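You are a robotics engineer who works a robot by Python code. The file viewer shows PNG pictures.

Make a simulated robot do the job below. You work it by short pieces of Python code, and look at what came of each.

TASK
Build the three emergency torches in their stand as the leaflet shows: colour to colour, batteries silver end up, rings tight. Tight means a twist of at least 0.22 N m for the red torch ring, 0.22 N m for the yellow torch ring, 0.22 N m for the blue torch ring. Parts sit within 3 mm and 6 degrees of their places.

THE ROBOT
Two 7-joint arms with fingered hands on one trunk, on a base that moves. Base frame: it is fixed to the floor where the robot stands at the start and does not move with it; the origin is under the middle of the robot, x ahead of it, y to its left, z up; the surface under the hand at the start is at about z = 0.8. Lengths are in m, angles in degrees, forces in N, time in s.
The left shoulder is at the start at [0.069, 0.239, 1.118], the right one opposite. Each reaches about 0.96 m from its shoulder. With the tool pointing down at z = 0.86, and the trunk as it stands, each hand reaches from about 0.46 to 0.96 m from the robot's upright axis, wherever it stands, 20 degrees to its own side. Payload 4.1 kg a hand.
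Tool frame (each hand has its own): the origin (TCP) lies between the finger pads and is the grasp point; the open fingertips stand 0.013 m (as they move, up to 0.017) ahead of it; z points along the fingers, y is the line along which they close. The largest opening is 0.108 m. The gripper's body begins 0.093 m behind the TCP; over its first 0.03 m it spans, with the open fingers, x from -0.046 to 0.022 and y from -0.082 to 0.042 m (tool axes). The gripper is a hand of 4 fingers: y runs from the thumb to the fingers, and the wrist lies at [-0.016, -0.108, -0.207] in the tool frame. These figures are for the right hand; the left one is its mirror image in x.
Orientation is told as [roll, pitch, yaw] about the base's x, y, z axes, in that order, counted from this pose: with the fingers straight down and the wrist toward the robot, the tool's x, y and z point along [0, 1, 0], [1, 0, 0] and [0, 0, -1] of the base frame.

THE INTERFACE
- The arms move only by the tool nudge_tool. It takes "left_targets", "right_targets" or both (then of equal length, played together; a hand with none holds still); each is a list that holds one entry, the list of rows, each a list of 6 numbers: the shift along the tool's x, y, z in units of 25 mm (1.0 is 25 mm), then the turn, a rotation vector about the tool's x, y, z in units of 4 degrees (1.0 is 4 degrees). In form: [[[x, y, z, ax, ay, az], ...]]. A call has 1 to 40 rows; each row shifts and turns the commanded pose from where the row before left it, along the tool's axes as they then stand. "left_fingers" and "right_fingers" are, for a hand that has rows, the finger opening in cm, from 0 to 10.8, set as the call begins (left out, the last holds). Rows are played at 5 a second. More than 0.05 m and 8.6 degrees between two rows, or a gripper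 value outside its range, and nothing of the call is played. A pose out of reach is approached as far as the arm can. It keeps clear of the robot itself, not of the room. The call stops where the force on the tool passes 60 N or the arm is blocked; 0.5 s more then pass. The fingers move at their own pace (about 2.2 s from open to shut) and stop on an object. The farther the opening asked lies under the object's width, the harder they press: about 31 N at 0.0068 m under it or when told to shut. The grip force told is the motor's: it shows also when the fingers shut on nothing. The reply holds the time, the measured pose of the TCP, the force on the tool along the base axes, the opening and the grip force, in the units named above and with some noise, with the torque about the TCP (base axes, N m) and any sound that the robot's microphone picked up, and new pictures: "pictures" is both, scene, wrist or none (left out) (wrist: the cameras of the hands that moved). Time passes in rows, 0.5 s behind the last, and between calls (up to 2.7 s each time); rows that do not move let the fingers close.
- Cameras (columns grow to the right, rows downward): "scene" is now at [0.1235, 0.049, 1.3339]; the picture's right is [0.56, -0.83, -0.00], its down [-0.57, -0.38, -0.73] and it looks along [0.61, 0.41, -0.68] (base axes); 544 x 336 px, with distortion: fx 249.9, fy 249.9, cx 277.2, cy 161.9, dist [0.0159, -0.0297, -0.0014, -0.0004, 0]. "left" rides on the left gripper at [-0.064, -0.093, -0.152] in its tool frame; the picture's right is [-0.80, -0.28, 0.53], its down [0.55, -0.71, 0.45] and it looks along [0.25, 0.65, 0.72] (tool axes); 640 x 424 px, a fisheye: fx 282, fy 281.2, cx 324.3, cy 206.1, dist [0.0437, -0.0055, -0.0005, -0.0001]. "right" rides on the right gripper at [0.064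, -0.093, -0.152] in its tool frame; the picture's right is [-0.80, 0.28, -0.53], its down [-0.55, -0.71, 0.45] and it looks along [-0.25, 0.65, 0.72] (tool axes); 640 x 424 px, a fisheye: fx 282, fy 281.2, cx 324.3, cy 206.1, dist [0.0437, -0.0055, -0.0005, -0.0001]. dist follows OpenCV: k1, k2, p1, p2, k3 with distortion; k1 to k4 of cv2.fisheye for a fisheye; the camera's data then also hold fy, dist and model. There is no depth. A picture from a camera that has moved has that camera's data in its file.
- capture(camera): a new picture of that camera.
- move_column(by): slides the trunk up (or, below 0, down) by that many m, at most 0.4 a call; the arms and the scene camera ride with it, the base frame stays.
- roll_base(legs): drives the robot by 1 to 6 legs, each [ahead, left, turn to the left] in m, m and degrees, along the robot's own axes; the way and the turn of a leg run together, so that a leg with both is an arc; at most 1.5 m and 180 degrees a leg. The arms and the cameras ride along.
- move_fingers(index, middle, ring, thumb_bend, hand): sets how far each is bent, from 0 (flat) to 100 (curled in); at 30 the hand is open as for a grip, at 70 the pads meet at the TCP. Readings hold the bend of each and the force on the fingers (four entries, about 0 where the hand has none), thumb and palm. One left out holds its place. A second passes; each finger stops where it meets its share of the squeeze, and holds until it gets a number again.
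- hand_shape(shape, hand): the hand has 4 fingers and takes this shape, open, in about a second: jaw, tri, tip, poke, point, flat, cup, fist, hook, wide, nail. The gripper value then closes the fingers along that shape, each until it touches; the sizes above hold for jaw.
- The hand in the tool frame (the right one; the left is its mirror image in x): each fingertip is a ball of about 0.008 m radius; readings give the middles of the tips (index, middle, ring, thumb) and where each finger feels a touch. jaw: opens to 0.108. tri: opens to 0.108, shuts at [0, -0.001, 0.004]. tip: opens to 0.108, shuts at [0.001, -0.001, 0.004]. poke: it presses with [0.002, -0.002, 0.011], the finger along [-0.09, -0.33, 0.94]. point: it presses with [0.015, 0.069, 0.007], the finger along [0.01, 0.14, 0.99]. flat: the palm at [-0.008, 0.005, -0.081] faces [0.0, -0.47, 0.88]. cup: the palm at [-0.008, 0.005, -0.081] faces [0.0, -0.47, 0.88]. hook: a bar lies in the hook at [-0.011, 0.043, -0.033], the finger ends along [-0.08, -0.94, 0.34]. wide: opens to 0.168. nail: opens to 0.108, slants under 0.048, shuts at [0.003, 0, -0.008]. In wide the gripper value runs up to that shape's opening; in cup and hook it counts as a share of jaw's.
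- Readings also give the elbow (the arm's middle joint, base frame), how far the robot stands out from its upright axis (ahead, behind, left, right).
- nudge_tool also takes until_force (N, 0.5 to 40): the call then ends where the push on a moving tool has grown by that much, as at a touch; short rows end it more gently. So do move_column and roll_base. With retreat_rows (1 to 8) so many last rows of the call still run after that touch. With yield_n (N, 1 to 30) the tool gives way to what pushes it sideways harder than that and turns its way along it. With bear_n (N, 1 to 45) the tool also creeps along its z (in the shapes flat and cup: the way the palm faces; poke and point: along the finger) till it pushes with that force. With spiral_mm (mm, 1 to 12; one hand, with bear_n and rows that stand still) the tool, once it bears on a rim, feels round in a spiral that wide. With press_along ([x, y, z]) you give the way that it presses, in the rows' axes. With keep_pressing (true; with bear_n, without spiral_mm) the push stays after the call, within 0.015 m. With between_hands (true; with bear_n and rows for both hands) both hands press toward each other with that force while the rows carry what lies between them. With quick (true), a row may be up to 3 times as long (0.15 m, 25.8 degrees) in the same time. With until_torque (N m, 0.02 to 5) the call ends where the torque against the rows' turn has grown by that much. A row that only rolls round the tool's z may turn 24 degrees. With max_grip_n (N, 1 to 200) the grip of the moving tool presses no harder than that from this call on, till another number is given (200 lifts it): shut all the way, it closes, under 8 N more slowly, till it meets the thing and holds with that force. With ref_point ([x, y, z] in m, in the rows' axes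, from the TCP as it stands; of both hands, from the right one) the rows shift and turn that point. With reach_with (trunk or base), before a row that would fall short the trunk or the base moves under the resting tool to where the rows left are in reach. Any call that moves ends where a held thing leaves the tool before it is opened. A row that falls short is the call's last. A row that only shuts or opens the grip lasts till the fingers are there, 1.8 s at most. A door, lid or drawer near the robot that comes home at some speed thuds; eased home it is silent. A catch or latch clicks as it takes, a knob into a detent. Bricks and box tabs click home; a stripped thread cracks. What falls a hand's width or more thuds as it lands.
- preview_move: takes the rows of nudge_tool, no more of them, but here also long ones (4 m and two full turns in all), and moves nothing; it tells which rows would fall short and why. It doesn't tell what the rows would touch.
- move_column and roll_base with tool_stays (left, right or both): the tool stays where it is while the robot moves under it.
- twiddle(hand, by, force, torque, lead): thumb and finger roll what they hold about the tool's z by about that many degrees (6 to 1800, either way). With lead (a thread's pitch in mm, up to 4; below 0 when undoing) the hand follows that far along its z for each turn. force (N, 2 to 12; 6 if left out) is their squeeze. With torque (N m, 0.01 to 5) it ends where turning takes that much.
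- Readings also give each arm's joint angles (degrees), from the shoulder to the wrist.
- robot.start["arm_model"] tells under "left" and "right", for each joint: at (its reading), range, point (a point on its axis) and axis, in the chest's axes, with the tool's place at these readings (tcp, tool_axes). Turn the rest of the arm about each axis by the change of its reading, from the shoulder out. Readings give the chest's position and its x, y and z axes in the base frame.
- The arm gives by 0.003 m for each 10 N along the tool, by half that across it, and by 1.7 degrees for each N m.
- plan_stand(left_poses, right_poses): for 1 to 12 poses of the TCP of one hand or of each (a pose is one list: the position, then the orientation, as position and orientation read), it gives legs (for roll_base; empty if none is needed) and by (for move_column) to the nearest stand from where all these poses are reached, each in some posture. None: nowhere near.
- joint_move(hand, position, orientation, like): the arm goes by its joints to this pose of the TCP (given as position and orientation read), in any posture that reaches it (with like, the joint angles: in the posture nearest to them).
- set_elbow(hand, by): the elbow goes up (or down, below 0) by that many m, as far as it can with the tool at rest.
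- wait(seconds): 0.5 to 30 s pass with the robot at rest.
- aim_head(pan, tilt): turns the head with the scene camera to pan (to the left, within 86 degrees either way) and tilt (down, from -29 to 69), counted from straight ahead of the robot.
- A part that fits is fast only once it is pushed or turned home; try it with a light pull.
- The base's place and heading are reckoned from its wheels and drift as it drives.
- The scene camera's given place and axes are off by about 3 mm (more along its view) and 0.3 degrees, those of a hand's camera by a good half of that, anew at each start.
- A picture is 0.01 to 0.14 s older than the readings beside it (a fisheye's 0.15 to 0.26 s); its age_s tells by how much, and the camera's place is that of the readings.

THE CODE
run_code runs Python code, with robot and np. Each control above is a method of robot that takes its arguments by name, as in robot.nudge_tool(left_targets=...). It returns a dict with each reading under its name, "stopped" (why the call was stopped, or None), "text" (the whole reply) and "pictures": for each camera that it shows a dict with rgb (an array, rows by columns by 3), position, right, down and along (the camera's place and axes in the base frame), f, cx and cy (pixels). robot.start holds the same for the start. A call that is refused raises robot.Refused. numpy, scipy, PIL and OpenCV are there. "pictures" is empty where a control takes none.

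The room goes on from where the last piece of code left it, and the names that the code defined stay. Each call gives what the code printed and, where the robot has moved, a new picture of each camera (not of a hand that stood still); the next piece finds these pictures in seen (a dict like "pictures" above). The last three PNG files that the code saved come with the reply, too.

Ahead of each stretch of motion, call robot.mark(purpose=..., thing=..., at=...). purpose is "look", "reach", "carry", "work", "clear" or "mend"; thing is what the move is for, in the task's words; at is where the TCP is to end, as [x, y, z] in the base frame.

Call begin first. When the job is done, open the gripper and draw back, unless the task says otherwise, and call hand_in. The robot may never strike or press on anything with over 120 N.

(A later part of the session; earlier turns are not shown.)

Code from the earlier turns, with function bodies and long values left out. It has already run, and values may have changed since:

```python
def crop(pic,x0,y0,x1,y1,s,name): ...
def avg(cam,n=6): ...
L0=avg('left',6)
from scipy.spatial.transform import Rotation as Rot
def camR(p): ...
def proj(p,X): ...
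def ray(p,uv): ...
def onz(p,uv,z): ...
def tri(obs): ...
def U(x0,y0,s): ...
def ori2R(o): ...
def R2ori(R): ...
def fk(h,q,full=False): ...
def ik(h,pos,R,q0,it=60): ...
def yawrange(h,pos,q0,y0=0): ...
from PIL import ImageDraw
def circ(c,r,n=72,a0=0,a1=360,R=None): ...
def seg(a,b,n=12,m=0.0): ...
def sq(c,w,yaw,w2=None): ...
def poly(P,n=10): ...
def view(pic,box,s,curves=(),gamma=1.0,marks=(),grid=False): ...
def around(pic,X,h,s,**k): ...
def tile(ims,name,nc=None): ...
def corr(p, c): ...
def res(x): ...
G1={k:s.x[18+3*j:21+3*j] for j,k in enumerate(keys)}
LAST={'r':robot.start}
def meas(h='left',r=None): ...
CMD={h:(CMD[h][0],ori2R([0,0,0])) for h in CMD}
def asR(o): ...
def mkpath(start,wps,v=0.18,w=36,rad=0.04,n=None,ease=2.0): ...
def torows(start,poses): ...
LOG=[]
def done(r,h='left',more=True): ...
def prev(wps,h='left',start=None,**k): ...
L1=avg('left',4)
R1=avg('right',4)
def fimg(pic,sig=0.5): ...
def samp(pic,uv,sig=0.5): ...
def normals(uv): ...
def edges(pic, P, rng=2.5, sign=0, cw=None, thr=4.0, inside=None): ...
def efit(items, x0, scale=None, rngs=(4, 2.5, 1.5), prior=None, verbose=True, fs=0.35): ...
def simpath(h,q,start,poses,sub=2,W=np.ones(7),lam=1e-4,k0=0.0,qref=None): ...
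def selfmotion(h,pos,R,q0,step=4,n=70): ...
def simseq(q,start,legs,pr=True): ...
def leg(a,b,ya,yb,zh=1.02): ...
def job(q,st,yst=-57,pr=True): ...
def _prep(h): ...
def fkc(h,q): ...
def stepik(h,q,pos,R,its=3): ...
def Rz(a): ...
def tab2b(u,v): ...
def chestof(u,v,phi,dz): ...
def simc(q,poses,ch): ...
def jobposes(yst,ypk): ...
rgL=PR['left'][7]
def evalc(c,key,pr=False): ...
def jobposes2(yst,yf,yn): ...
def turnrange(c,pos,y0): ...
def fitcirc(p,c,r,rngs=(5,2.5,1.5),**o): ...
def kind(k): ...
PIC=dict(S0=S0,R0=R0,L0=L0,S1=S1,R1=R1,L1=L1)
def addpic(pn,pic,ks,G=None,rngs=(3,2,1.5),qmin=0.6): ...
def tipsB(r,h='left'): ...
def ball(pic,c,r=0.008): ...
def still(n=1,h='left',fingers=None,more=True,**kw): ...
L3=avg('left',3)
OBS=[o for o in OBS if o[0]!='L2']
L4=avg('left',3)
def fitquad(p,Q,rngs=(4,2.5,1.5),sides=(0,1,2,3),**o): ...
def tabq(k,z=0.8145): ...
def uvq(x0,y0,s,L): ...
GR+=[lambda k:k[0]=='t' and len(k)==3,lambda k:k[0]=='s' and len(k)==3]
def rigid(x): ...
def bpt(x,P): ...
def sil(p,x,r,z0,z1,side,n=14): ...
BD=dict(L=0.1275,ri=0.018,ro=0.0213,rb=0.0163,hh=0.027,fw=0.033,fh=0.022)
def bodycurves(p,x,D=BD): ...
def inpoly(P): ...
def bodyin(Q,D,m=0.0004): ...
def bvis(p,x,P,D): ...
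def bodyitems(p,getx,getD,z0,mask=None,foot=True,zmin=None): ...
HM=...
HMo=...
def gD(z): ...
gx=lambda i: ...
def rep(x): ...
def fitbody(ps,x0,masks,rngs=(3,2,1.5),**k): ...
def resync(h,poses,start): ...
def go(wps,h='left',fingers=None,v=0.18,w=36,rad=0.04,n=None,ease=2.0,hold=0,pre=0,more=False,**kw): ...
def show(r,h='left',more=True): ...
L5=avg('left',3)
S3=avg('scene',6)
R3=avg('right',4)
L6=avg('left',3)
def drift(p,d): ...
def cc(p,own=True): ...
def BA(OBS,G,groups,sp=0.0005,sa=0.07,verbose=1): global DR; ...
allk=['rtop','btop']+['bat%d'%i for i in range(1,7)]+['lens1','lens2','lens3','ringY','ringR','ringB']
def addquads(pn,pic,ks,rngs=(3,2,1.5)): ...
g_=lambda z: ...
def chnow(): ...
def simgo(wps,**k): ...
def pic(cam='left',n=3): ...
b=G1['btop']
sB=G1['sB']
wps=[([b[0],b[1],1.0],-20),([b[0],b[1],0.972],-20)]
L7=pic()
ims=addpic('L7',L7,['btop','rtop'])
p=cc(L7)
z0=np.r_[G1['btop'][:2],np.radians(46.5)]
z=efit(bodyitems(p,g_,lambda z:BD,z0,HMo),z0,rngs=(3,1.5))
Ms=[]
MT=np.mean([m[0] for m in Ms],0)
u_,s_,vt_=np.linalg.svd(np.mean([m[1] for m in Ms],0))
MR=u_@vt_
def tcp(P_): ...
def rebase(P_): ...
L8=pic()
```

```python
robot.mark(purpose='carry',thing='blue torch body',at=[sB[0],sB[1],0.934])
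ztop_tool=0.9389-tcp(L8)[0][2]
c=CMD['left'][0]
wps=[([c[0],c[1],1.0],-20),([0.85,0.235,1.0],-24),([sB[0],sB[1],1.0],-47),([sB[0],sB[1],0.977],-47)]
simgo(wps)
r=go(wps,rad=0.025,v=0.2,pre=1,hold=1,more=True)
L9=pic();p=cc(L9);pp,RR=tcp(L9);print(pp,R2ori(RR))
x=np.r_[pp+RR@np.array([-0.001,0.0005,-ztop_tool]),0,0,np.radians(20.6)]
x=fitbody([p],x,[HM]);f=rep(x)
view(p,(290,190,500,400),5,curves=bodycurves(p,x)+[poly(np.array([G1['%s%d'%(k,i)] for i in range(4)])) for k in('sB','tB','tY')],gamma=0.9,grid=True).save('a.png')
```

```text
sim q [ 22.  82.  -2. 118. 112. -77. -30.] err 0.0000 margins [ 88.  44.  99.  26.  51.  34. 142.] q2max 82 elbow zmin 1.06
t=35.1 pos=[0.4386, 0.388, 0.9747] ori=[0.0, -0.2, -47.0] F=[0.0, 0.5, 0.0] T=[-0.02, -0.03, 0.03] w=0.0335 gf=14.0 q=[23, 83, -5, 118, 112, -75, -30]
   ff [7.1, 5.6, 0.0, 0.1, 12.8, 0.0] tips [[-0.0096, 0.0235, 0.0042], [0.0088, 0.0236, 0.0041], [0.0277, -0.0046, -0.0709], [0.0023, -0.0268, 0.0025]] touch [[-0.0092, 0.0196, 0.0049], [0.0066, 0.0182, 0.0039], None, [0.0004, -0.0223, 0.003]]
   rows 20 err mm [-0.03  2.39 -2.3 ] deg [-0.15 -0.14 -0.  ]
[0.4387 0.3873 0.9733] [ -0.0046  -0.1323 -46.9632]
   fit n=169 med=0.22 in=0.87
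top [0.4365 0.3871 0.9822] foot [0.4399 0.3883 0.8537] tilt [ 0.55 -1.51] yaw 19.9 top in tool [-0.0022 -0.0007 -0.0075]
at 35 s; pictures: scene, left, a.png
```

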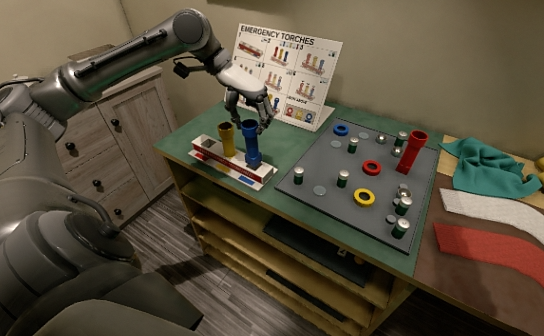

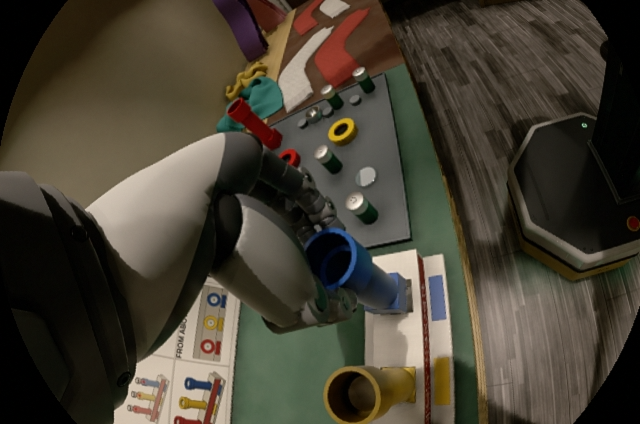

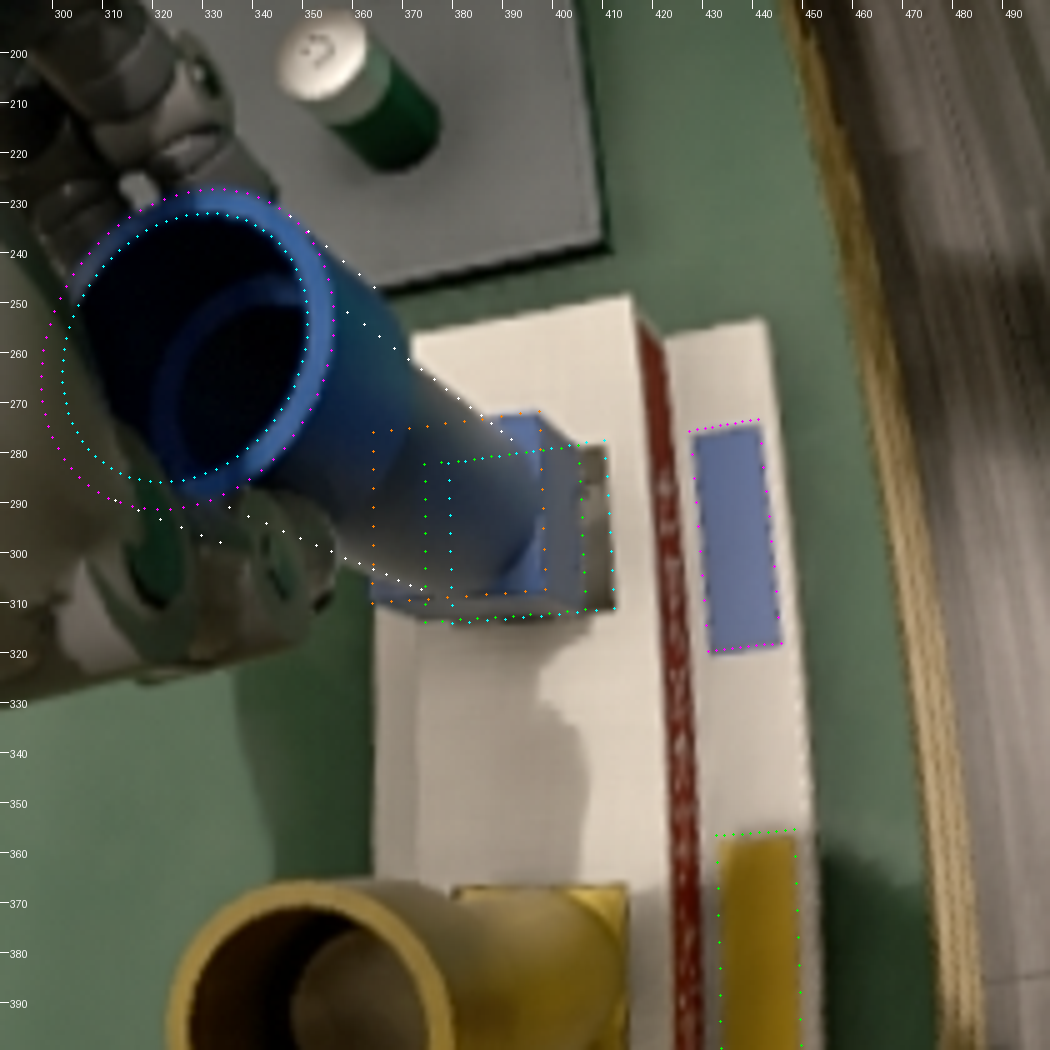

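```python
ims=addquads('L9',L9,['tB'])+addpic('L9',L9,['bat1','bat2','lens1','ringY','rtop','bat6'])
tile(ims,'a.png')
BA(OBS,G1,GR,verbose=1);print(L9['own'][:3]*1e3,np.degrees(L9['own'][3:]))
def rep(x,P_):
    f=bpt(x,[0,0,-BD['L']]); pp,RR=tcp(P_); print('top',x[:3],'foot',f,'tilt',np.degrees(x[3:5]).round(2),'yaw %.1f'%np.degrees(x[5]),'top in tool',RR.T@(x[:3]-pp)); return f
p=cc(L9);x=fitbody([p],x,[HM]);f=rep(x,L9);print(G1['sB'])
# socket edges that show in this picture
def sockfit(p,k,sides,rng=(2,1.5)):
    c=G1[k];fq=lambda z:sq([z[0],z[1],c[2]],0.0355,20.63)
    its=[(p,(lambda z,i=i,a=a,b=b:seg(fq(z)[i]*(1-a)+fq(z)[(i+1)%4]*a,fq(z)[i]*(1-b)+fq(z)[(i+1)%4]*b,12)),dict(sign=1,inside=lambda z:np.r_[z,c[2]])) for i,a,b in sides]
    return efit(its,c[:2],rngs=rng)
print(proj(p,sq(G1['sB'],0.0355,20.63)))
print(sockfit(p,'sB',[(1,0.08,0.92),(2,0.03,0.14),(0,0.86,0.97)]))
```

```text
scene [ 1.24  1.67 -1.79] [ 0.073 -0.039 -0.077] sd [1.33 1.46 1.13] [0.102 0.099 0.074]
right [2.99 2.14 1.14] [ 0.069 -0.115  0.064] sd [0.97 0.92 1.07] [0.075 0.085 0.07 ]
left [-1.17  0.26  0.46] [ 0.235  0.001 -0.02 ] sd [0.81 0.8  0.94] [0.074 0.072 0.071]
drift [ 2.8626 -2.31  ] -0.2750683791769426
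[-0.0145 -0.1674  0.0719] [-0.0388  0.0157  0.001 ]
   fit n=169 med=0.23 in=0.87
top [0.4368 0.3865 0.9822] foot [0.4402 0.3877 0.8538] tilt [ 0.54 -1.52] yaw 20.0 top in tool [-0.0019 -0.0007 -0.0088]
[0.4383 0.3859 0.8435]
[[380.007  315.2549]
 [412.8743 312.0505]
 [410.8001 278.2982]
 [379.3158 282.9109]]
   fit n=36 med=0.11 in=1.00
[0.4385 0.3857]
at 35 s; pictures: a.png
```

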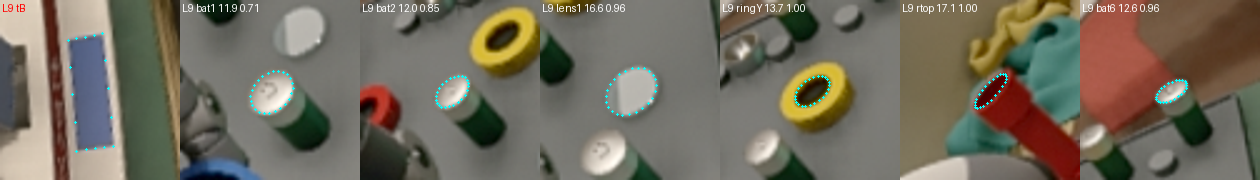

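```python
def seatbody(x,P_,sock,yaw):
    pp,RR=tcp(P_); Rb=rigid(x); D=Rz(yaw)@Rb.T
    des=lambda zf:(np.r_[sock[:2],zf+BD['L']]+D@(pp-x[:3]),D@RR)
    rebase(P_)
    r=go([des(0.8495),des(0.8105)],rad=0.002,v=0.03,w=8,ease=1,until_force=4)
    print('foot z',meas()[0][2]-(des(0)[0][2]))
    return r
r=seatbody(x,L9,[0.4385,0.3857],20.63)
```

```text
t=37.7 pos=[0.4418, 0.3858, 0.932] ori=[-1.5, 0.3, -46.4] F=[0.3, -0.4, 0.5] T=[0.02, 0.02, 0.0] w=0.0338 gf=14.2 q=[22, 81, -8, 118, 109, -74, -31]
   STOP stopped in row 9 (left hand): the force on the tool changed by as much as was asked; the commanded pose now lies on the row's line, as far along as the tool got
   rows 9 err mm [ 1.71 -0.58  0.  ] deg [-0.16 -0.14 -0.07]
foot z 0.8124091564238064
at 38 s; pictures: scene, left
```

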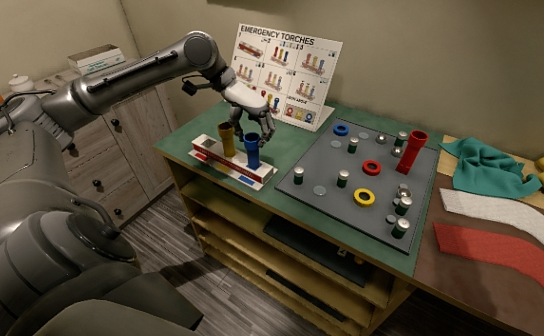

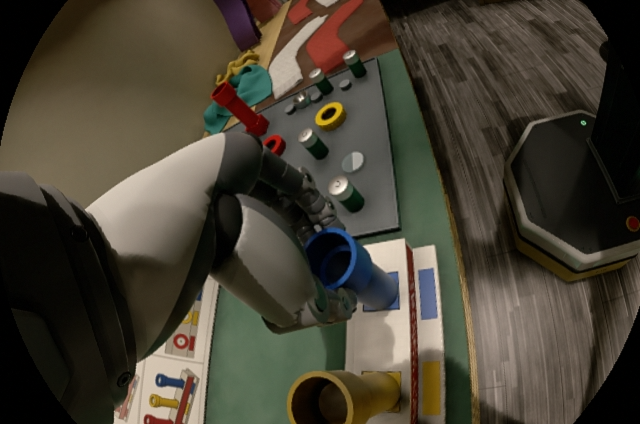

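```python
L10=pic()
c=CMD['left'][0];b=G1['rtop']
robot.mark(purpose='clear',thing='blue torch body',at=[c[0],c[1],0.975])
r=go([([c[0],c[1],0.975],CMD['left'][1])],fingers=5.6,pre=2,ease=1,v=0.12,hold=1)
L11=pic();rebase(L11);c=CMD['left'][0]
robot.mark(purpose='reach',thing='red torch body',at=[b[0],b[1],0.93])
wps=[([b[0],b[1],0.99],-30),([b[0],b[1],0.972],-30)]
simgo(wps)
r=go(wps,v=0.22,hold=1,rad=0.04)
L12=pic()
ims=addpic('L12',L12,['rtop']);
p=cc(L12);z0=np.r_[G1['rtop'][:2],np.radians(15.7)]
z=efit(bodyitems(p,g_,lambda z:BD,z0,HMo),z0,rngs=(3,1.5));print(z,np.degrees(z[2]))
view(p,(290,200,440,380),5,curves=bodycurves(p,g_(z)),gamma=0.7).save('b.png')
view(cc(L11),(270,200,470,424),5,gamma=0.7,grid=True).save('a.png')
```

```text
t=40.2 pos=[0.4401, 0.3842, 0.975] ori=[-1.5, 0.3, -46.4] F=[0.3, -0.3, 0.4] T=[0.02, 0.03, 0.01] w=0.0561 gf=0.1 q=[25, 83, -6, 117, 113, -77, -29]
   rows 6 err mm [ 0.01 -2.18  0.  ] deg [-0.16 -0.14 -0.07]
   sim q [ 73.  32. -45.  81.  70. -74.   6.] err 0.0000 margins [ 93.  55. 102.  27.  52.  37. 145.] q2max 82 elbow zmin 1.05
t=44.0 pos=[0.804, 0.1415, 0.9716] ori=[0.0, 0.1, -30.1] F=[0.8, 0.4, -0.2] T=[-0.03, 0.01, 0.03] w=0.0561 gf=0.1 q=[72, 31, -45, 81, 70, -74, 6]
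   rows 14 err mm [ 1.17  0.58 -0.4 ] deg [ 0.05  0.09 -0.1 ]
   fit n=198 med=0.19 in=0.89
[0.8015 0.1395 0.2948] 16.889348372632767
at 44 s; pictures: scene, left, b.png, a.png
```

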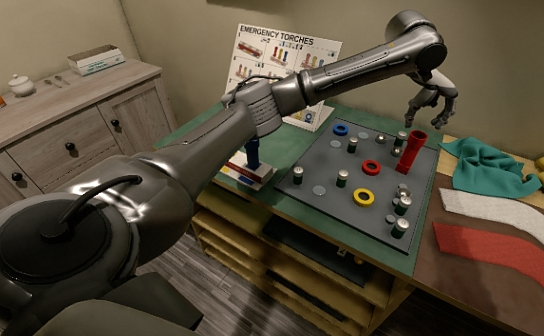

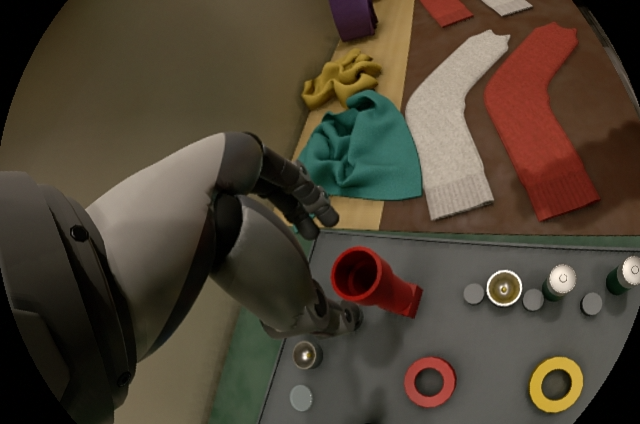

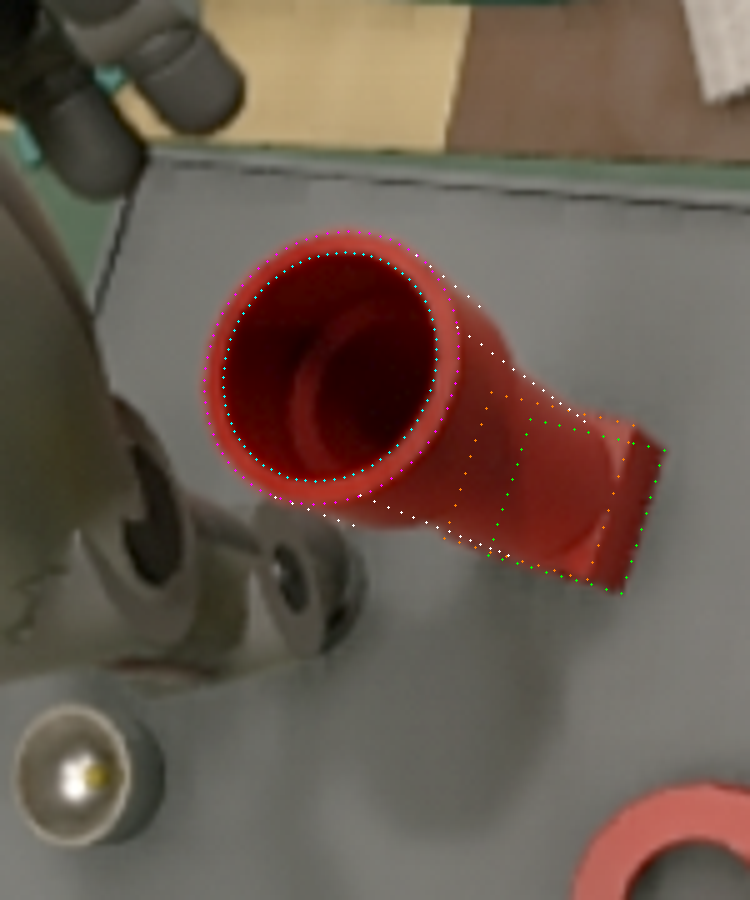

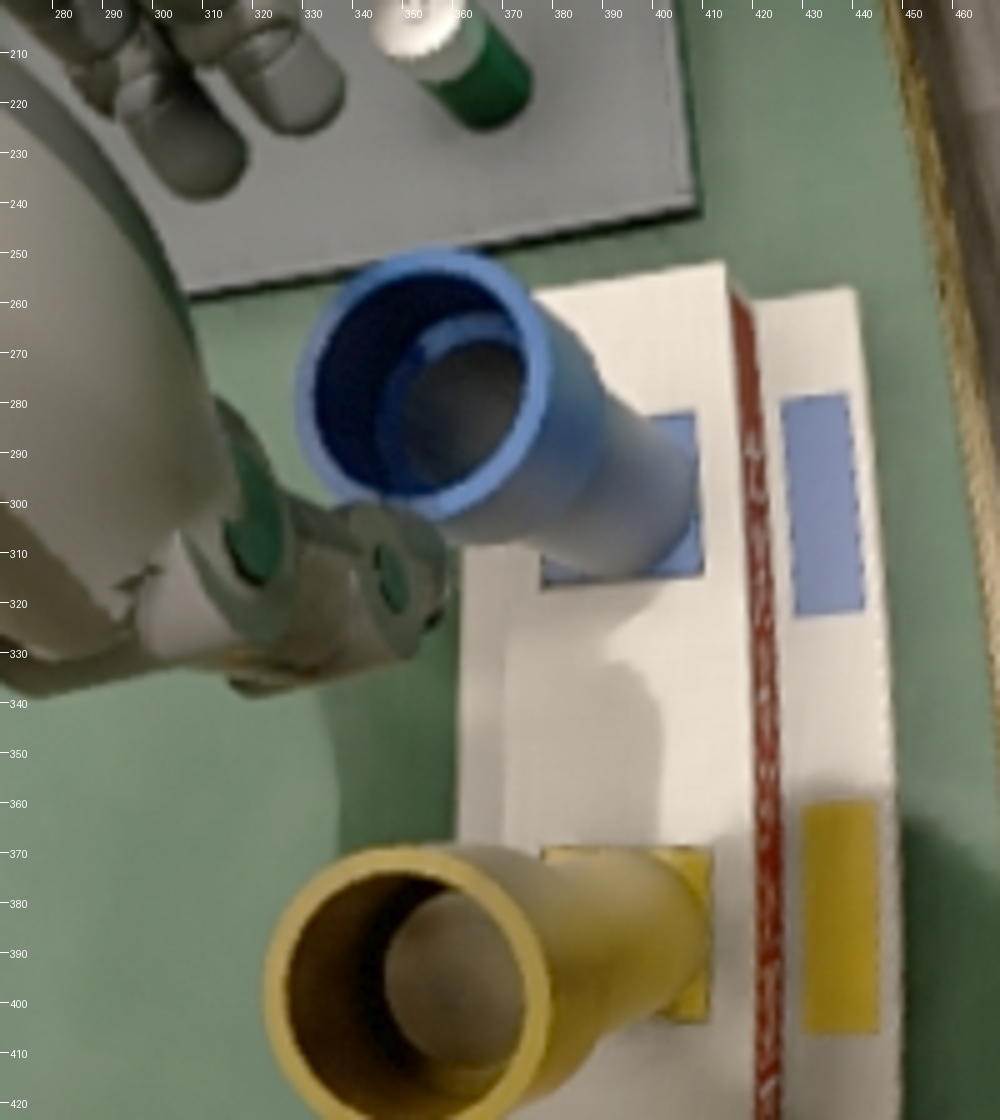

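```python
GC=np.array([-0.0013,0.0,0])
rebase(L12);t_=np.r_[z[:2],0]-asR(-30)@GC
r=go([([t_[0],t_[1],0.958],-30),([t_[0],t_[1],0.930],-30)],v=0.1,rad=0.008)
r=still(2,fingers=0,max_grip_n=14)
L13=pic();ztop_tool=0.9389-tcp(L13)[0][2]
assert 0.030<r['left_grip_width']<0.039
sR=G1['sR'];robot.mark(purpose='carry',thing='red torch body',at=[sR[0],sR[1],0.934])
rebase(L13);c=CMD['left'][0]
wps=[([c[0],c[1],1.0],-30),([0.445,0.575,1.0],-26.3),([sR[0],sR[1],0.995],-26.3),([sR[0],sR[1],0.978],-26.3)]
simgo(wps)
r=go(wps,rad=0.03,v=0.2,hold=1,more=True)
L14=pic();p=cc(L14);pp,RR=tcp(L14);print(pp,R2ori(RR))
x=np.r_[pp+RR@np.array([-0.001,0.0005,-ztop_tool]),0,0,np.radians(20.6)]
x=fitbody([p],x,[HM]);f=rep(x,L14)
view(p,(290,190,500,400),5,curves=bodycurves(p,x)+[poly(np.array([G1['%s%d'%(k,i)] for i in range(4)])) for k in('sR','tR','tY')],gamma=0.9,grid=True).save('a.png')
print(proj(p,sq(G1['sR'],0.0355,20.63)))
```

```text
t=45.4 pos=[0.8035, 0.1403, 0.9303] ori=[0.0, -0.2, -30.2] F=[-0.2, -0.5, -0.4] T=[0.01, -0.02, -0.04] w=0.0561 gf=0.1 q=[69, 30, -46, 82, 67, -71, 5]
   rows 5 err mm [ 1.33 -0.28  0.3 ] deg [-0.1  -0.17 -0.2 ]
t=46.9 pos=[0.8046, 0.1409, 0.9289] ori=[0.0, -0.2, -30.2] F=[0.1, 0.4, 0.4] T=[0.01, 0.01, -0.03] w=0.0375 gf=9.9 q=[69, 31, -46, 82, 67, -71, 5]
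   ff [3.5, 3.4, 0.0, 0.0, 7.3, 0.0] tips [[-0.0093, 0.025, 0.0046], [0.0093, 0.0252, 0.0041], [0.0273, -0.0087, -0.0628], [0.0014, -0.028, 0.0033]] touch [[-0.0066, 0.0192, 0.0042], [0.006, 0.0203, 0.0042], None, [0.0025, -0.0206, 0.0031]]
   extra {'left_mean force': [0.11, -0.03, -0.04]}
   sim q [  2.  93.   9.  98. 118. -71. -39.] err 0.0001 margins [ 68.  53. 101.  41.  46.  35. 133.] q2max 94 elbow zmin 1.04
t=52.3 pos=[0.3751, 0.5532, 0.9782] ori=[0.1, -0.2, -26.0] F=[0.9, 1.0, -0.5] T=[0.02, 0.03, -0.05] w=0.0354 gf=13.8 q=[1, 94, 10, 99, 119, -69, -39]
   ff [6.7, 6.1, 0.0, 0.1, 11.2, 0.0] tips [[-0.0107, 0.0247, 0.0049], [0.0084, 0.0239, 0.0039], [0.0274, -0.0036, -0.0709], [0.0014, -0.028, 0.0033]] touch [[-0.0071, 0.0201, 0.004], [0.0064, 0.0204, 0.0037], None, [0.0017, -0.0215, 0.0032]]
   rows 21 err mm [ 0.24 -0.66  0.2 ] deg [ 0.   -0.22  0.3 ]
[0.3732 0.5514 0.9783] [  0.1595  -0.2436 -26.0475]
   fit n=180 med=0.17 in=0.85
top [0.372  0.5496 0.9873] foot [0.373  0.5517 0.8589] tilt [ 0.92 -0.44] yaw 19.2 top in tool [-0.0021 -0.0003 -0.009 ]
[[374.3352 311.1459]
 [404.2836 320.2955]
 [414.3871 287.5462]
 [384.4658 280.3747]]
at 52 s; pictures: scene, left, a.png
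```

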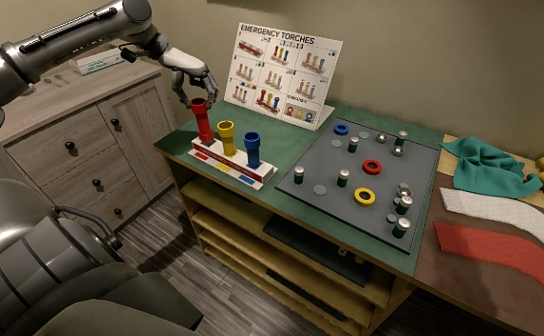

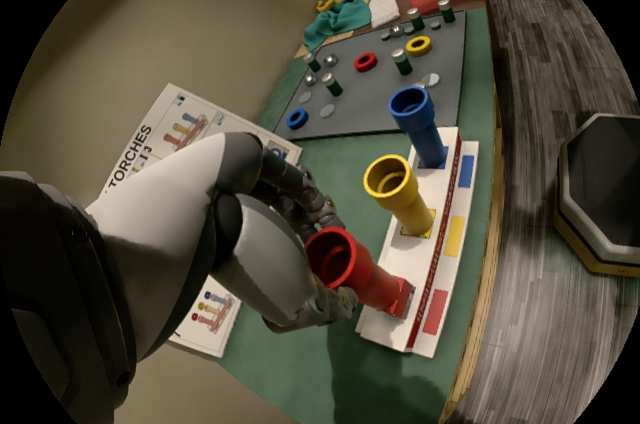

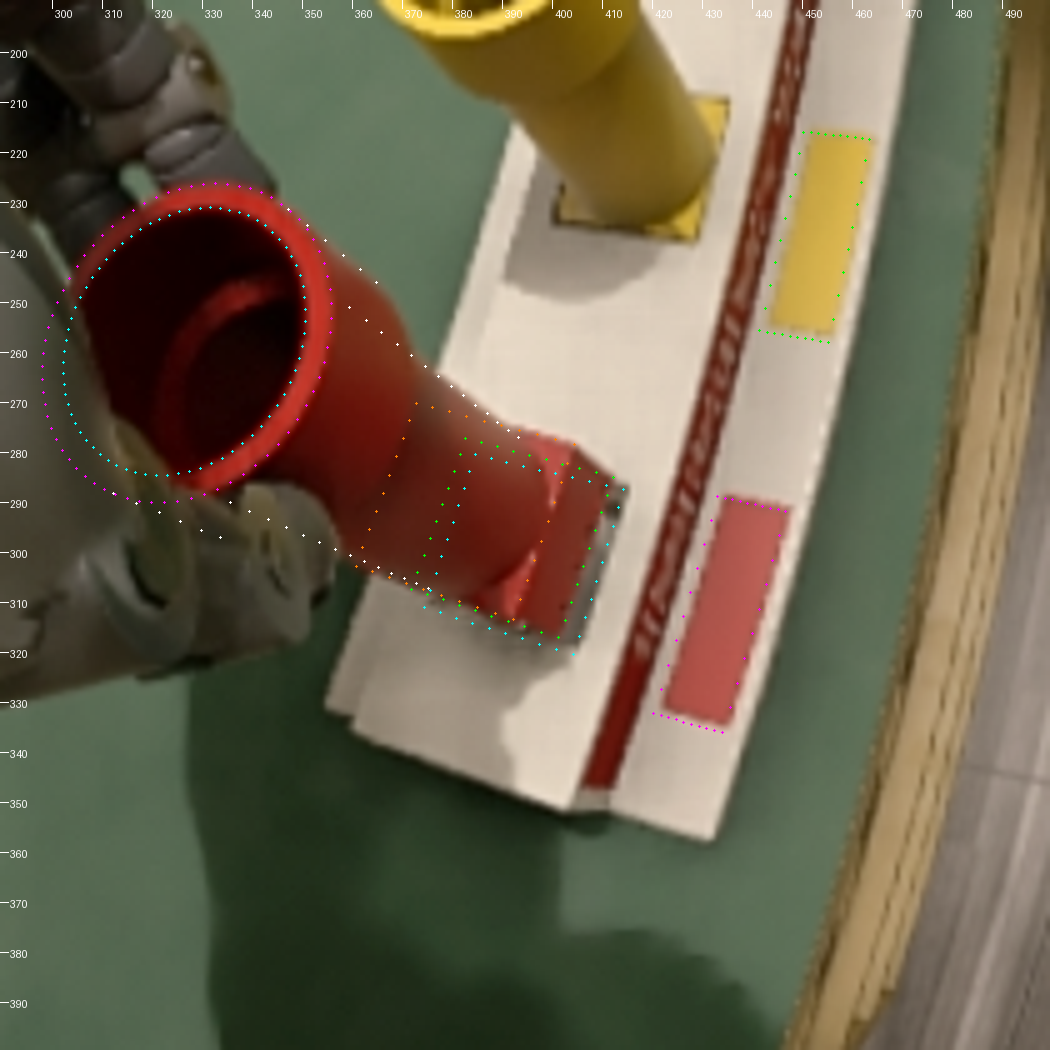

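```python
GR[0]=lambda k:k[1:4]=='top'
GR.append(lambda k:k[:3]=='top')
G1['topY']=np.r_[G1['sY'][:2],0.9425];G1['topB']=np.r_[G1['sB'][:2],0.9425];G1['topR']=np.r_[G1['sR'][:2],0.9425]
ims=addquads('L14',L14,['tR','tY','tB'])+addpic('L14',L14,['topY','topB','ringB','ringR','ringY','lens2','bat2','bat3'],rngs=(4,2,1.5))
ims+=addquads('L11',L11,['tB','tY'])+addpic('L11',L11,['topY','topB','bat1','ringY','rtop'],rngs=(4,2,1.5))
ims+=addpic('L12',L12,['ringR','ringY','bat5','lens3'])
S4=pic('scene',4);ims+=addpic('S4',S4,['topY','topB','ringB','ringR','ringY','lens1','lens2','lens3'],rngs=(2,1.5))
tile(ims,'a.png',10)
BA(OBS,G1,GR,verbose=1);print(L14['own'][:3]*1e3,np.degrees(L14['own'][3:]));print(G1['topY'],G1['sY'],G1['topB'],G1['sB'])
p=cc(L14);x=fitbody([p],x,[HM]);f=rep(x,L14);print(G1['sR'])
sk=sockfit(p,'sR',[(1,0.08,0.92),(0,0.75,0.97)]);print(sk)
```

```text
scene [ 0.71  1.73 -1.64] [ 0.065 -0.067 -0.054] sd [1.21 1.37 1.08] [0.093 0.089 0.064]
right [2.78 1.92 0.93] [ 0.068 -0.124  0.076] sd [0.95 0.89 1.05] [0.073 0.083 0.066]
left [-1.37  0.3   0.55] [ 0.237  0.015 -0.009] sd [0.77 0.72 0.93] [0.053 0.058 0.057]
drift [ 2.5153 -3.0816] -0.2971513887369699
[-0.4129  0.0655  0.2392] [0.0661 0.06   0.0452]
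[0.4061 0.4688 0.9438] [0.4064 0.4692 0.8437] [0.4379 0.3851 0.9438] [0.4382 0.3852 0.8437]
   fit n=181 med=0.18 in=0.85
top [0.3726 0.5503 0.9873] foot [0.3736 0.5525 0.8589] tilt [ 0.95 -0.44] yaw 19.4 top in tool [-0.0012 -0.0001 -0.009 ]
[0.3748 0.5531 0.8437]
   fit n=24 med=0.19 in=0.96
[0.3748 0.5533]
at 52 s; pictures: a.png
```

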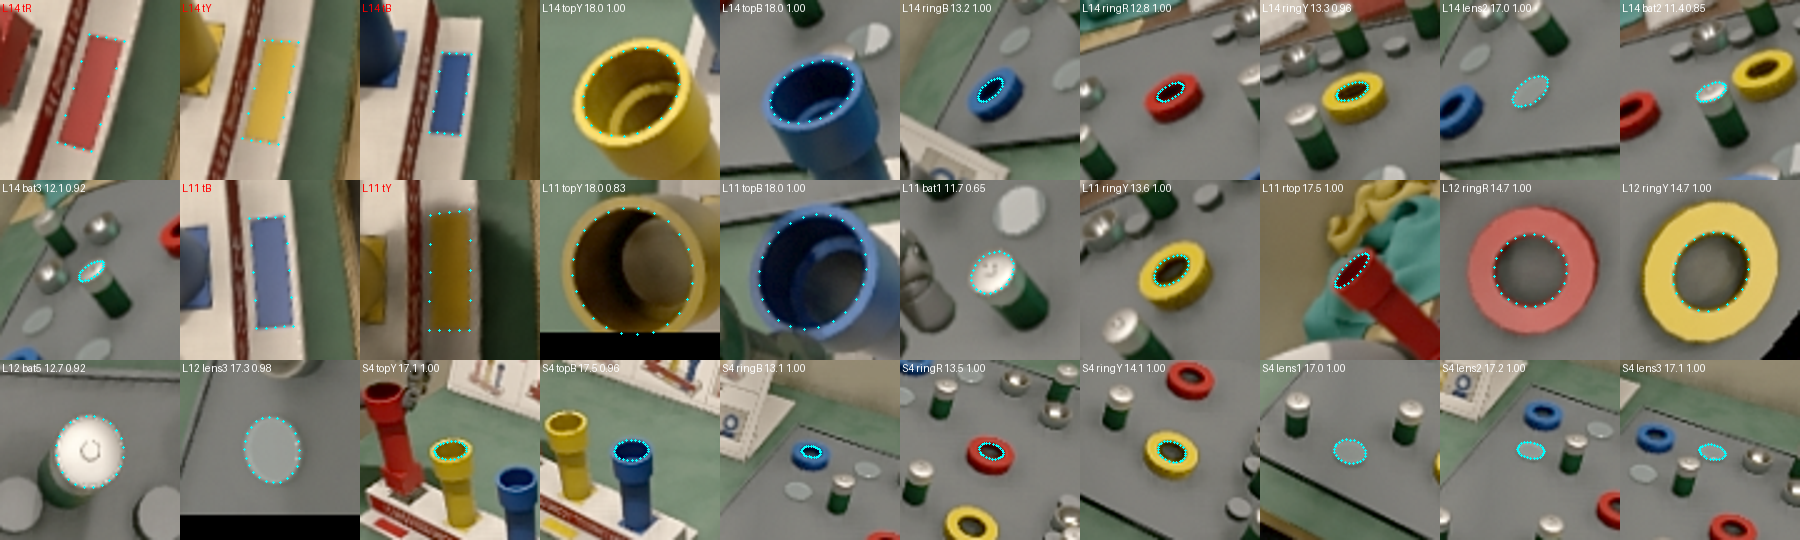

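```python
r=seatbody(x,L14,sk,20.63)
L15=pic()
# inner sizes of the head, from pictures already taken
its=[]
for P_,k in ((L1,'ytop2'),(L7,'btop'),(L12,'rtop'),(L7,'rtop'),(L11,'topB'),(L14,'topY')):
    p=cc(P_);c=fitcirc(p,G1[k],0.018,sign=1)[0]
    d=p['position']-c;a=np.degrees(np.arctan2(-d[1],-d[0]))
    its.append((p,(lambda z,c=c,a=a:circ(c-[0,0,z[0]],z[1],30,a-45,a+45)),dict(sign=1,inside=lambda z,c=c:c-[0,0,z[0]],thr=1)))
    its.append((p,(lambda z,c=c,a=a:circ(c-[0,0,z[0]],z[2],30,a-45,a+45)),dict(sign=-1,inside=lambda z,c=c:c-[0,0,z[0]],thr=1)))
zz=efit(its,[0.022,0.0142,0.018],rngs=(3,2,1.5));print(zz)
ims=[]
for P_,k in ((L1,'ytop2'),(L7,'btop'),(L12,'rtop'),(L7,'rtop'),(L11,'topB'),(L14,'topY')):
    p=cc(P_);c=fitcirc(p,G1[k],0.018,sign=1)[0];ims.append(around(p,c,36,6,curves=[circ(c-[0,0,zz[0]],zz[1],36),circ(c-[0,0,zz[0]],zz[2],36)],gamma=0.55))
tile(ims,'a.png',3)
```

```text
t=55.2 pos=[0.3763, 0.5541, 0.9332] ori=[-0.9, -0.2, -24.7] F=[0.0, 0.8, 0.7] T=[-0.01, 0.01, -0.05] w=0.035 gf=13.8 q=[2, 91, 5, 99, 115, -67, -39]
   STOP stopped in row 10 (left hand): the force on the tool changed by as much as was asked; the commanded pose now lies on the row's line, as far along as the tool go
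   rows 10 err mm [ 0.94 -0.06  0.  ] deg [0.02 0.07 0.08]
foot z 0.8137959214368639
   fit n=294 med=0.15 in=0.96
[0.023  0.0136 0.0182]
at 55 s; pictures: scene, left, a.png
```

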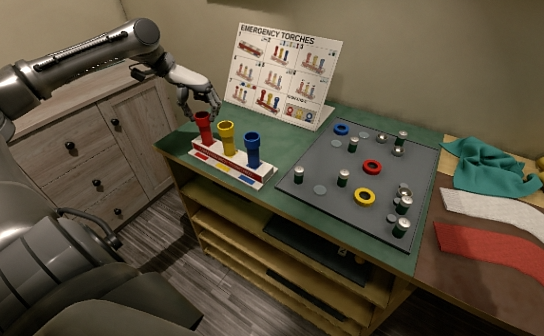

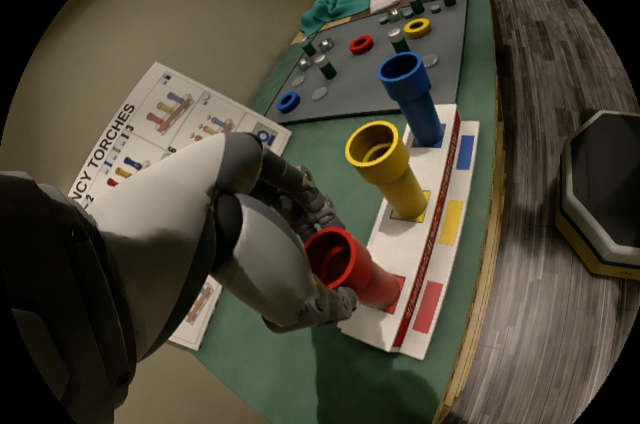

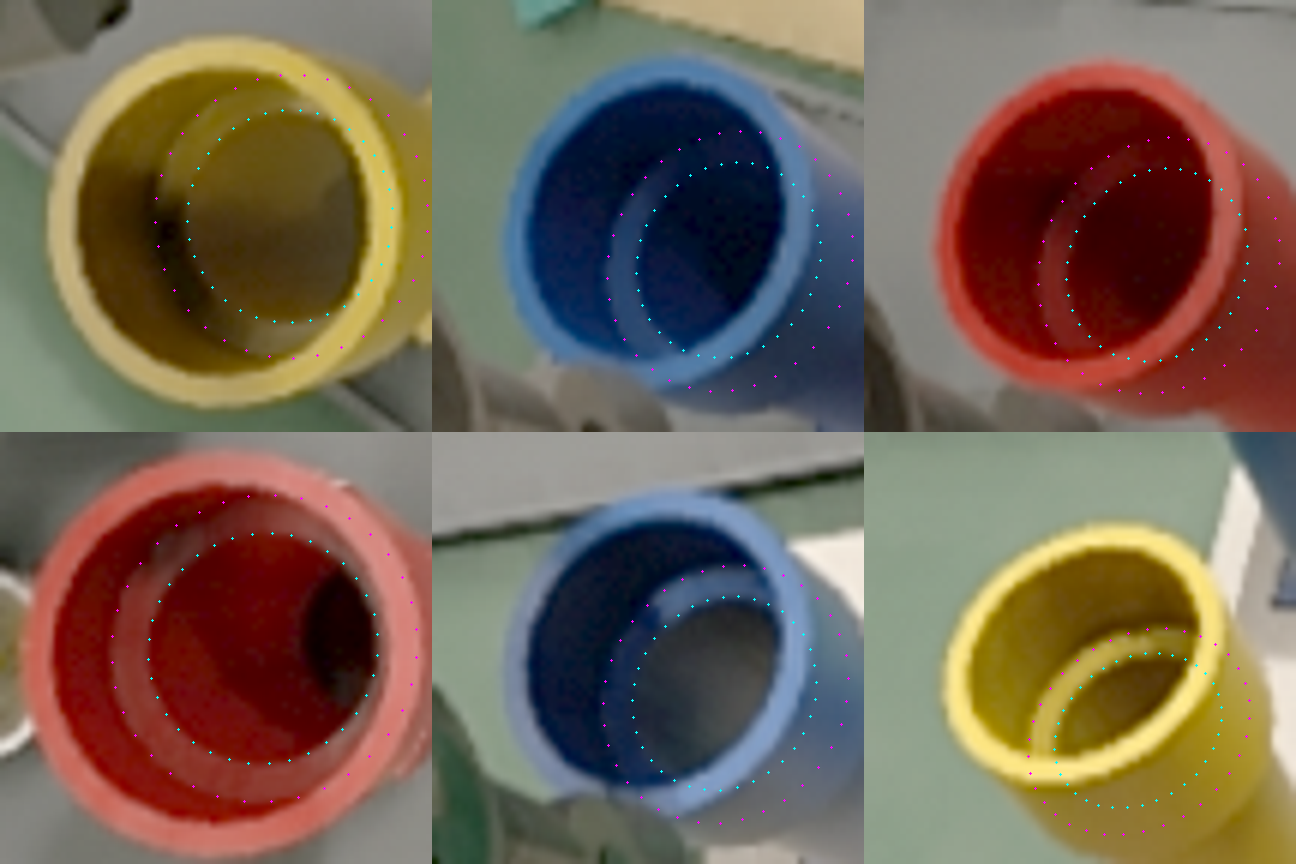

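```python
def segd(P,a,b):
    d=b-a;t=np.clip(((P-a)@d)/(d@d),0,1);return np.linalg.norm(P-a-t[:,None]*d,axis=1)
def simgo(wps,q=None,start=None,pr=True,**k):
    ps=mkpath(start or CMD['left'],wps,**k);ch=chnow();Q,E,EL=simc(np.array(LAST['r']['left_joint angles']) if q is None else q,ps,ch);mg=np.minimum(Q-rgL[:,0],rgL[:,1]-Q).min(0)
    T=np.array([np.r_[G1[k_][:2],0.95] for k_ in('sR','sY','sB')]);cl=9
    for qq in Q:
        P=fkc('left',qq)[2]@ch[1].T+ch[0]
        cl=min(cl,segd(T,P[1],P[3]).min(),segd(T,P[3],P[5]).min())
    if pr: print('   sim q',Q[-1].round(0),'err %.4f'%E.max(),'margins',mg.round(0),'q2max %.0f'%Q[:,1].max(),'elbow zmin %.2f'%EL[:,2].min(),'arm axis to torch %.3f'%cl)
    return E.max(),Q,cl,ps[-1]
c=CMD['left'][0];b=G1['bat1']
q=None;st=None
for k,zg,y,s,ys in [('bat1',.854,-40,'sB',-45),('bat2',.854,-30,'sY',-40),('bat3',.854,-20,'sR',-35),('bat6',.854,-35,'sB',-45),('bat5',.854,-30,'sY',-40),('bat4',.854,-15,'sR',-35),('ref3',.822,-15,'sB',-45),('ref2',.822,-15,'sY',-40),('ref1',.822,-30,'sR',-35),('lens1',.815,-35,'sB',-45),('lens2',.815,-20,'sY',-40),('lens3',.815,-15,'sR',-35),('ringB',.822,-15,'sB',-20),('ringR',.822,-15,'sR',-20),('ringY',.822,-30,'sY',-20)]:
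    st=st or CMD['left'];a=st[0];bb=G1[k];ss=G1[s];print(k,end='')
    e,Q,cl,st=simgo([([a[0],a[1],0.98],st[1]),([bb[0],bb[1],0.95],y),([bb[0],bb[1],zg],y),([bb[0],bb[1],0.97],y),([ss[0],ss[1],1.01],ys),([ss[0],ss[1],0.957],ys)],q=q,start=st,v=0.24);q=Q[-1]
```

```text
bat1   sim q [ 23.  88. -10. 119. 113. -68. -30.] err 0.0001 margins [ 67.  53. 119.  18.  46.  43. 133.] q2max 94 elbow zmin 1.04 arm axis to torch 0.146
bat2   sim q [ 15.  96.  -8. 108. 122. -66. -43.] err 0.0000 margins [ 81.  51. 104.  19.  40.  42. 129.] q2max 96 elbow zmin 1.00 arm axis to torch 0.115
bat3   sim q [ 13.  98.  -9.  95. 128. -69. -53.] err 0.0001 margins [ 79.  48. 101.  34.  36.  42. 119.] q2max 99 elbow zmin 1.02 arm axis to torch 0.097
bat6   sim q [ 27.  91. -16. 119. 116. -64. -32.] err 0.0001 margins [ 79.  47.  90.   8.  36.  35. 119.] q2max 100 elbow zmin 0.98 arm axis to torch 0.104
bat5   sim q [ 19.  98. -13. 108. 125. -64. -45.] err 0.0000 margins [ 85.  48.  91.  15.  38.  38. 127.] q2max 99 elbow zmin 1.00 arm axis to torch 0.099
bat4   sim q [ 14.  99. -11.  95. 129. -68. -54.] err 0.0003 margins [ 80.  44.  94.  34.  35.  42. 118.] q2max 100 elbow zmin 1.07 arm axis to torch 0.141
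ref3   sim q [ 26.  90. -14. 119. 115. -65. -31.] err 0.0001 margins [ 81.  47.  96.  25.  35.  41. 119.] q2max 100 elbow zmin 1.04 arm axis to torch 0.124
ref2   sim q [ 16.  97. -10. 108. 123. -65. -44.] err 0.0001 margins [ 82.  50.  93.  25.  40.  41. 128.] q2max 97 elbow zmin 1.02 arm axis to torch 0.112
ref1   sim q [ 14.  99. -10.  95. 128. -68. -54.] err 0.0001 margins [ 80.  47.  92.  21.  35.  40. 118.] q2max 100 elbow zmin 0.99 arm axis to torch 0.092
lens1   sim q [ 28.  93. -19. 119. 117. -63. -33.] err 0.0001 margins [ 80.  47. 105.  14.  35.  46. 119.] q2max 100 elbow zmin 1.01 arm axis to torch 0.119
lens2   sim q [ 20.  99. -15. 108. 126. -63. -45.] err 0.0001 margins [ 86.  47. 100.  25.  38.  43. 127.] q2max 100 elbow zmin 1.01 arm axis to torch 0.078
lens3   sim q [ 15. 100. -13.  94. 130. -68. -54.] err 0.0001 margins [ 81.  47.  97.  36.  34.  42. 118.] q2max 100 elbow zmin 1.04 arm axis to torch 0.107
ringB   sim q [ 20. 100. -18. 129.  99. -48.   1.] err 0.0004 margins [ 82.  46. 100.  15.  34.  43. 118.] q2max 101 elbow zmin 1.03 arm axis to torch 0.088
ringR   sim q [  2. 108.  -8. 100. 131. -52. -43.] err 0.0003 margins [ 68.  37.  96.  15.  31.  39. 129.] q2max 110 elbow zmin 0.99 arm axis to torch 0.079
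ringY   sim q [  4. 108.  -7. 116. 120. -44. -24.] err 0.0010 margins [ 68.  36.  98.  14.  31.  39. 129.] q2max 111 elbow zmin 0.98 arm axis to torch 0.108
at 55 s; pictures: none, as the robot has not moved
```

```python
c=CMD['left'][0];b=G1['bat1']
robot.mark(purpose='clear',thing='red torch body',at=[c[0],c[1],0.98])
r=go([([c[0],c[1],0.98],CMD['left'][1])],fingers=5.4,pre=2,ease=1,v=0.12,hold=1)
L16=pic();rebase(L16)
robot.mark(purpose='reach',thing='battery',at=[b[0],b[1],0.854])
wps=[([b[0],b[1],0.98],-40),([b[0],b[1],0.886],-40)]
simgo(wps)
r=go(wps,v=0.2,hold=1,rad=0.04,fingers=4.2,more=True)
L17=pic()
ims=addquads('L16',L16,['tR','tY','tB'])+addpic('L16',L16,['topR','topY','topB','ringB','ringY','lens2'])
ims+=addpic('L17',L17,['bat1','bat2','lens1','ringY','bat5','bat6','ringR'])
tile(ims,'a.png',8)
BA(OBS,G1,GR,verbose=1);print([G1[k] for k in('topR','topY','topB','bat1')])
view(cc(L17),(290,200,440,350),6,gamma=0.7,grid=True).save('b.png')
```

```text
t=57.6 pos=[0.377, 0.5545, 0.9807] ori=[-0.7, 0.0, -24.7] F=[-0.2, 0.3, -0.3] T=[-0.04, -0.01, 0.03] w=0.0541 gf=0.0 q=[3, 94, 8, 98, 118, -71, -38]
   rows 6 err mm [1.64 0.34 0.7 ] deg [0.29 0.16 0.08]
   sim q [ 35.  70. -28. 126.  85. -66.  -6.] err 0.0000 margins [ 69.  53. 119.  18.  46.  44. 136.] q2max 94 elbow zmin 1.03 arm axis to torch 0.138
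t=60.9 pos=[0.5199, 0.2856, 0.886] ori=[0.0, 0.0, -40.0] F=[-0.4, 0.5, -0.3] T=[-0.04, 0.0, 0.01] w=0.0422 gf=0.0 q=[34, 69, -27, 125, 85, -66, -7]
   ff [0.0, 0.1, 0.0, 0.1, 0.0, 0.0] tips [[-0.0092, 0.0286, 0.0036], [0.0102, 0.0286, 0.0034], [0.0274, -0.0086, -0.0603], [0.0021, -0.0298, 0.0026]] touch None
   rows 13 err mm [-0.48  0.3   0.  ] deg [ 0.  0. -0.]
scene [ 0.96  1.62 -1.68] [ 0.056 -0.05  -0.088] sd [1.19 1.36 1.06] [0.092 0.089 0.063]
right [2.81 1.98 1.05] [ 0.07  -0.109  0.046] sd [0.94 0.88 1.04] [0.072 0.083 0.065]
left [-1.24 -0.09  0.57] [ 0.305  0.007 -0.074] sd [0.76 0.71 0.92] [0.049 0.054 0.053]
drift [ 2.6285 -3.0075] -0.3115752572800514
[array([0.375 , 0.5535, 0.9445]), array([0.4063, 0.4687, 0.9445]), array([0.438 , 0.385 , 0.9445]), array([0.5206, 0.2853, 0.8568])]
at 61 s; pictures: scene, left, a.png, b.png
```

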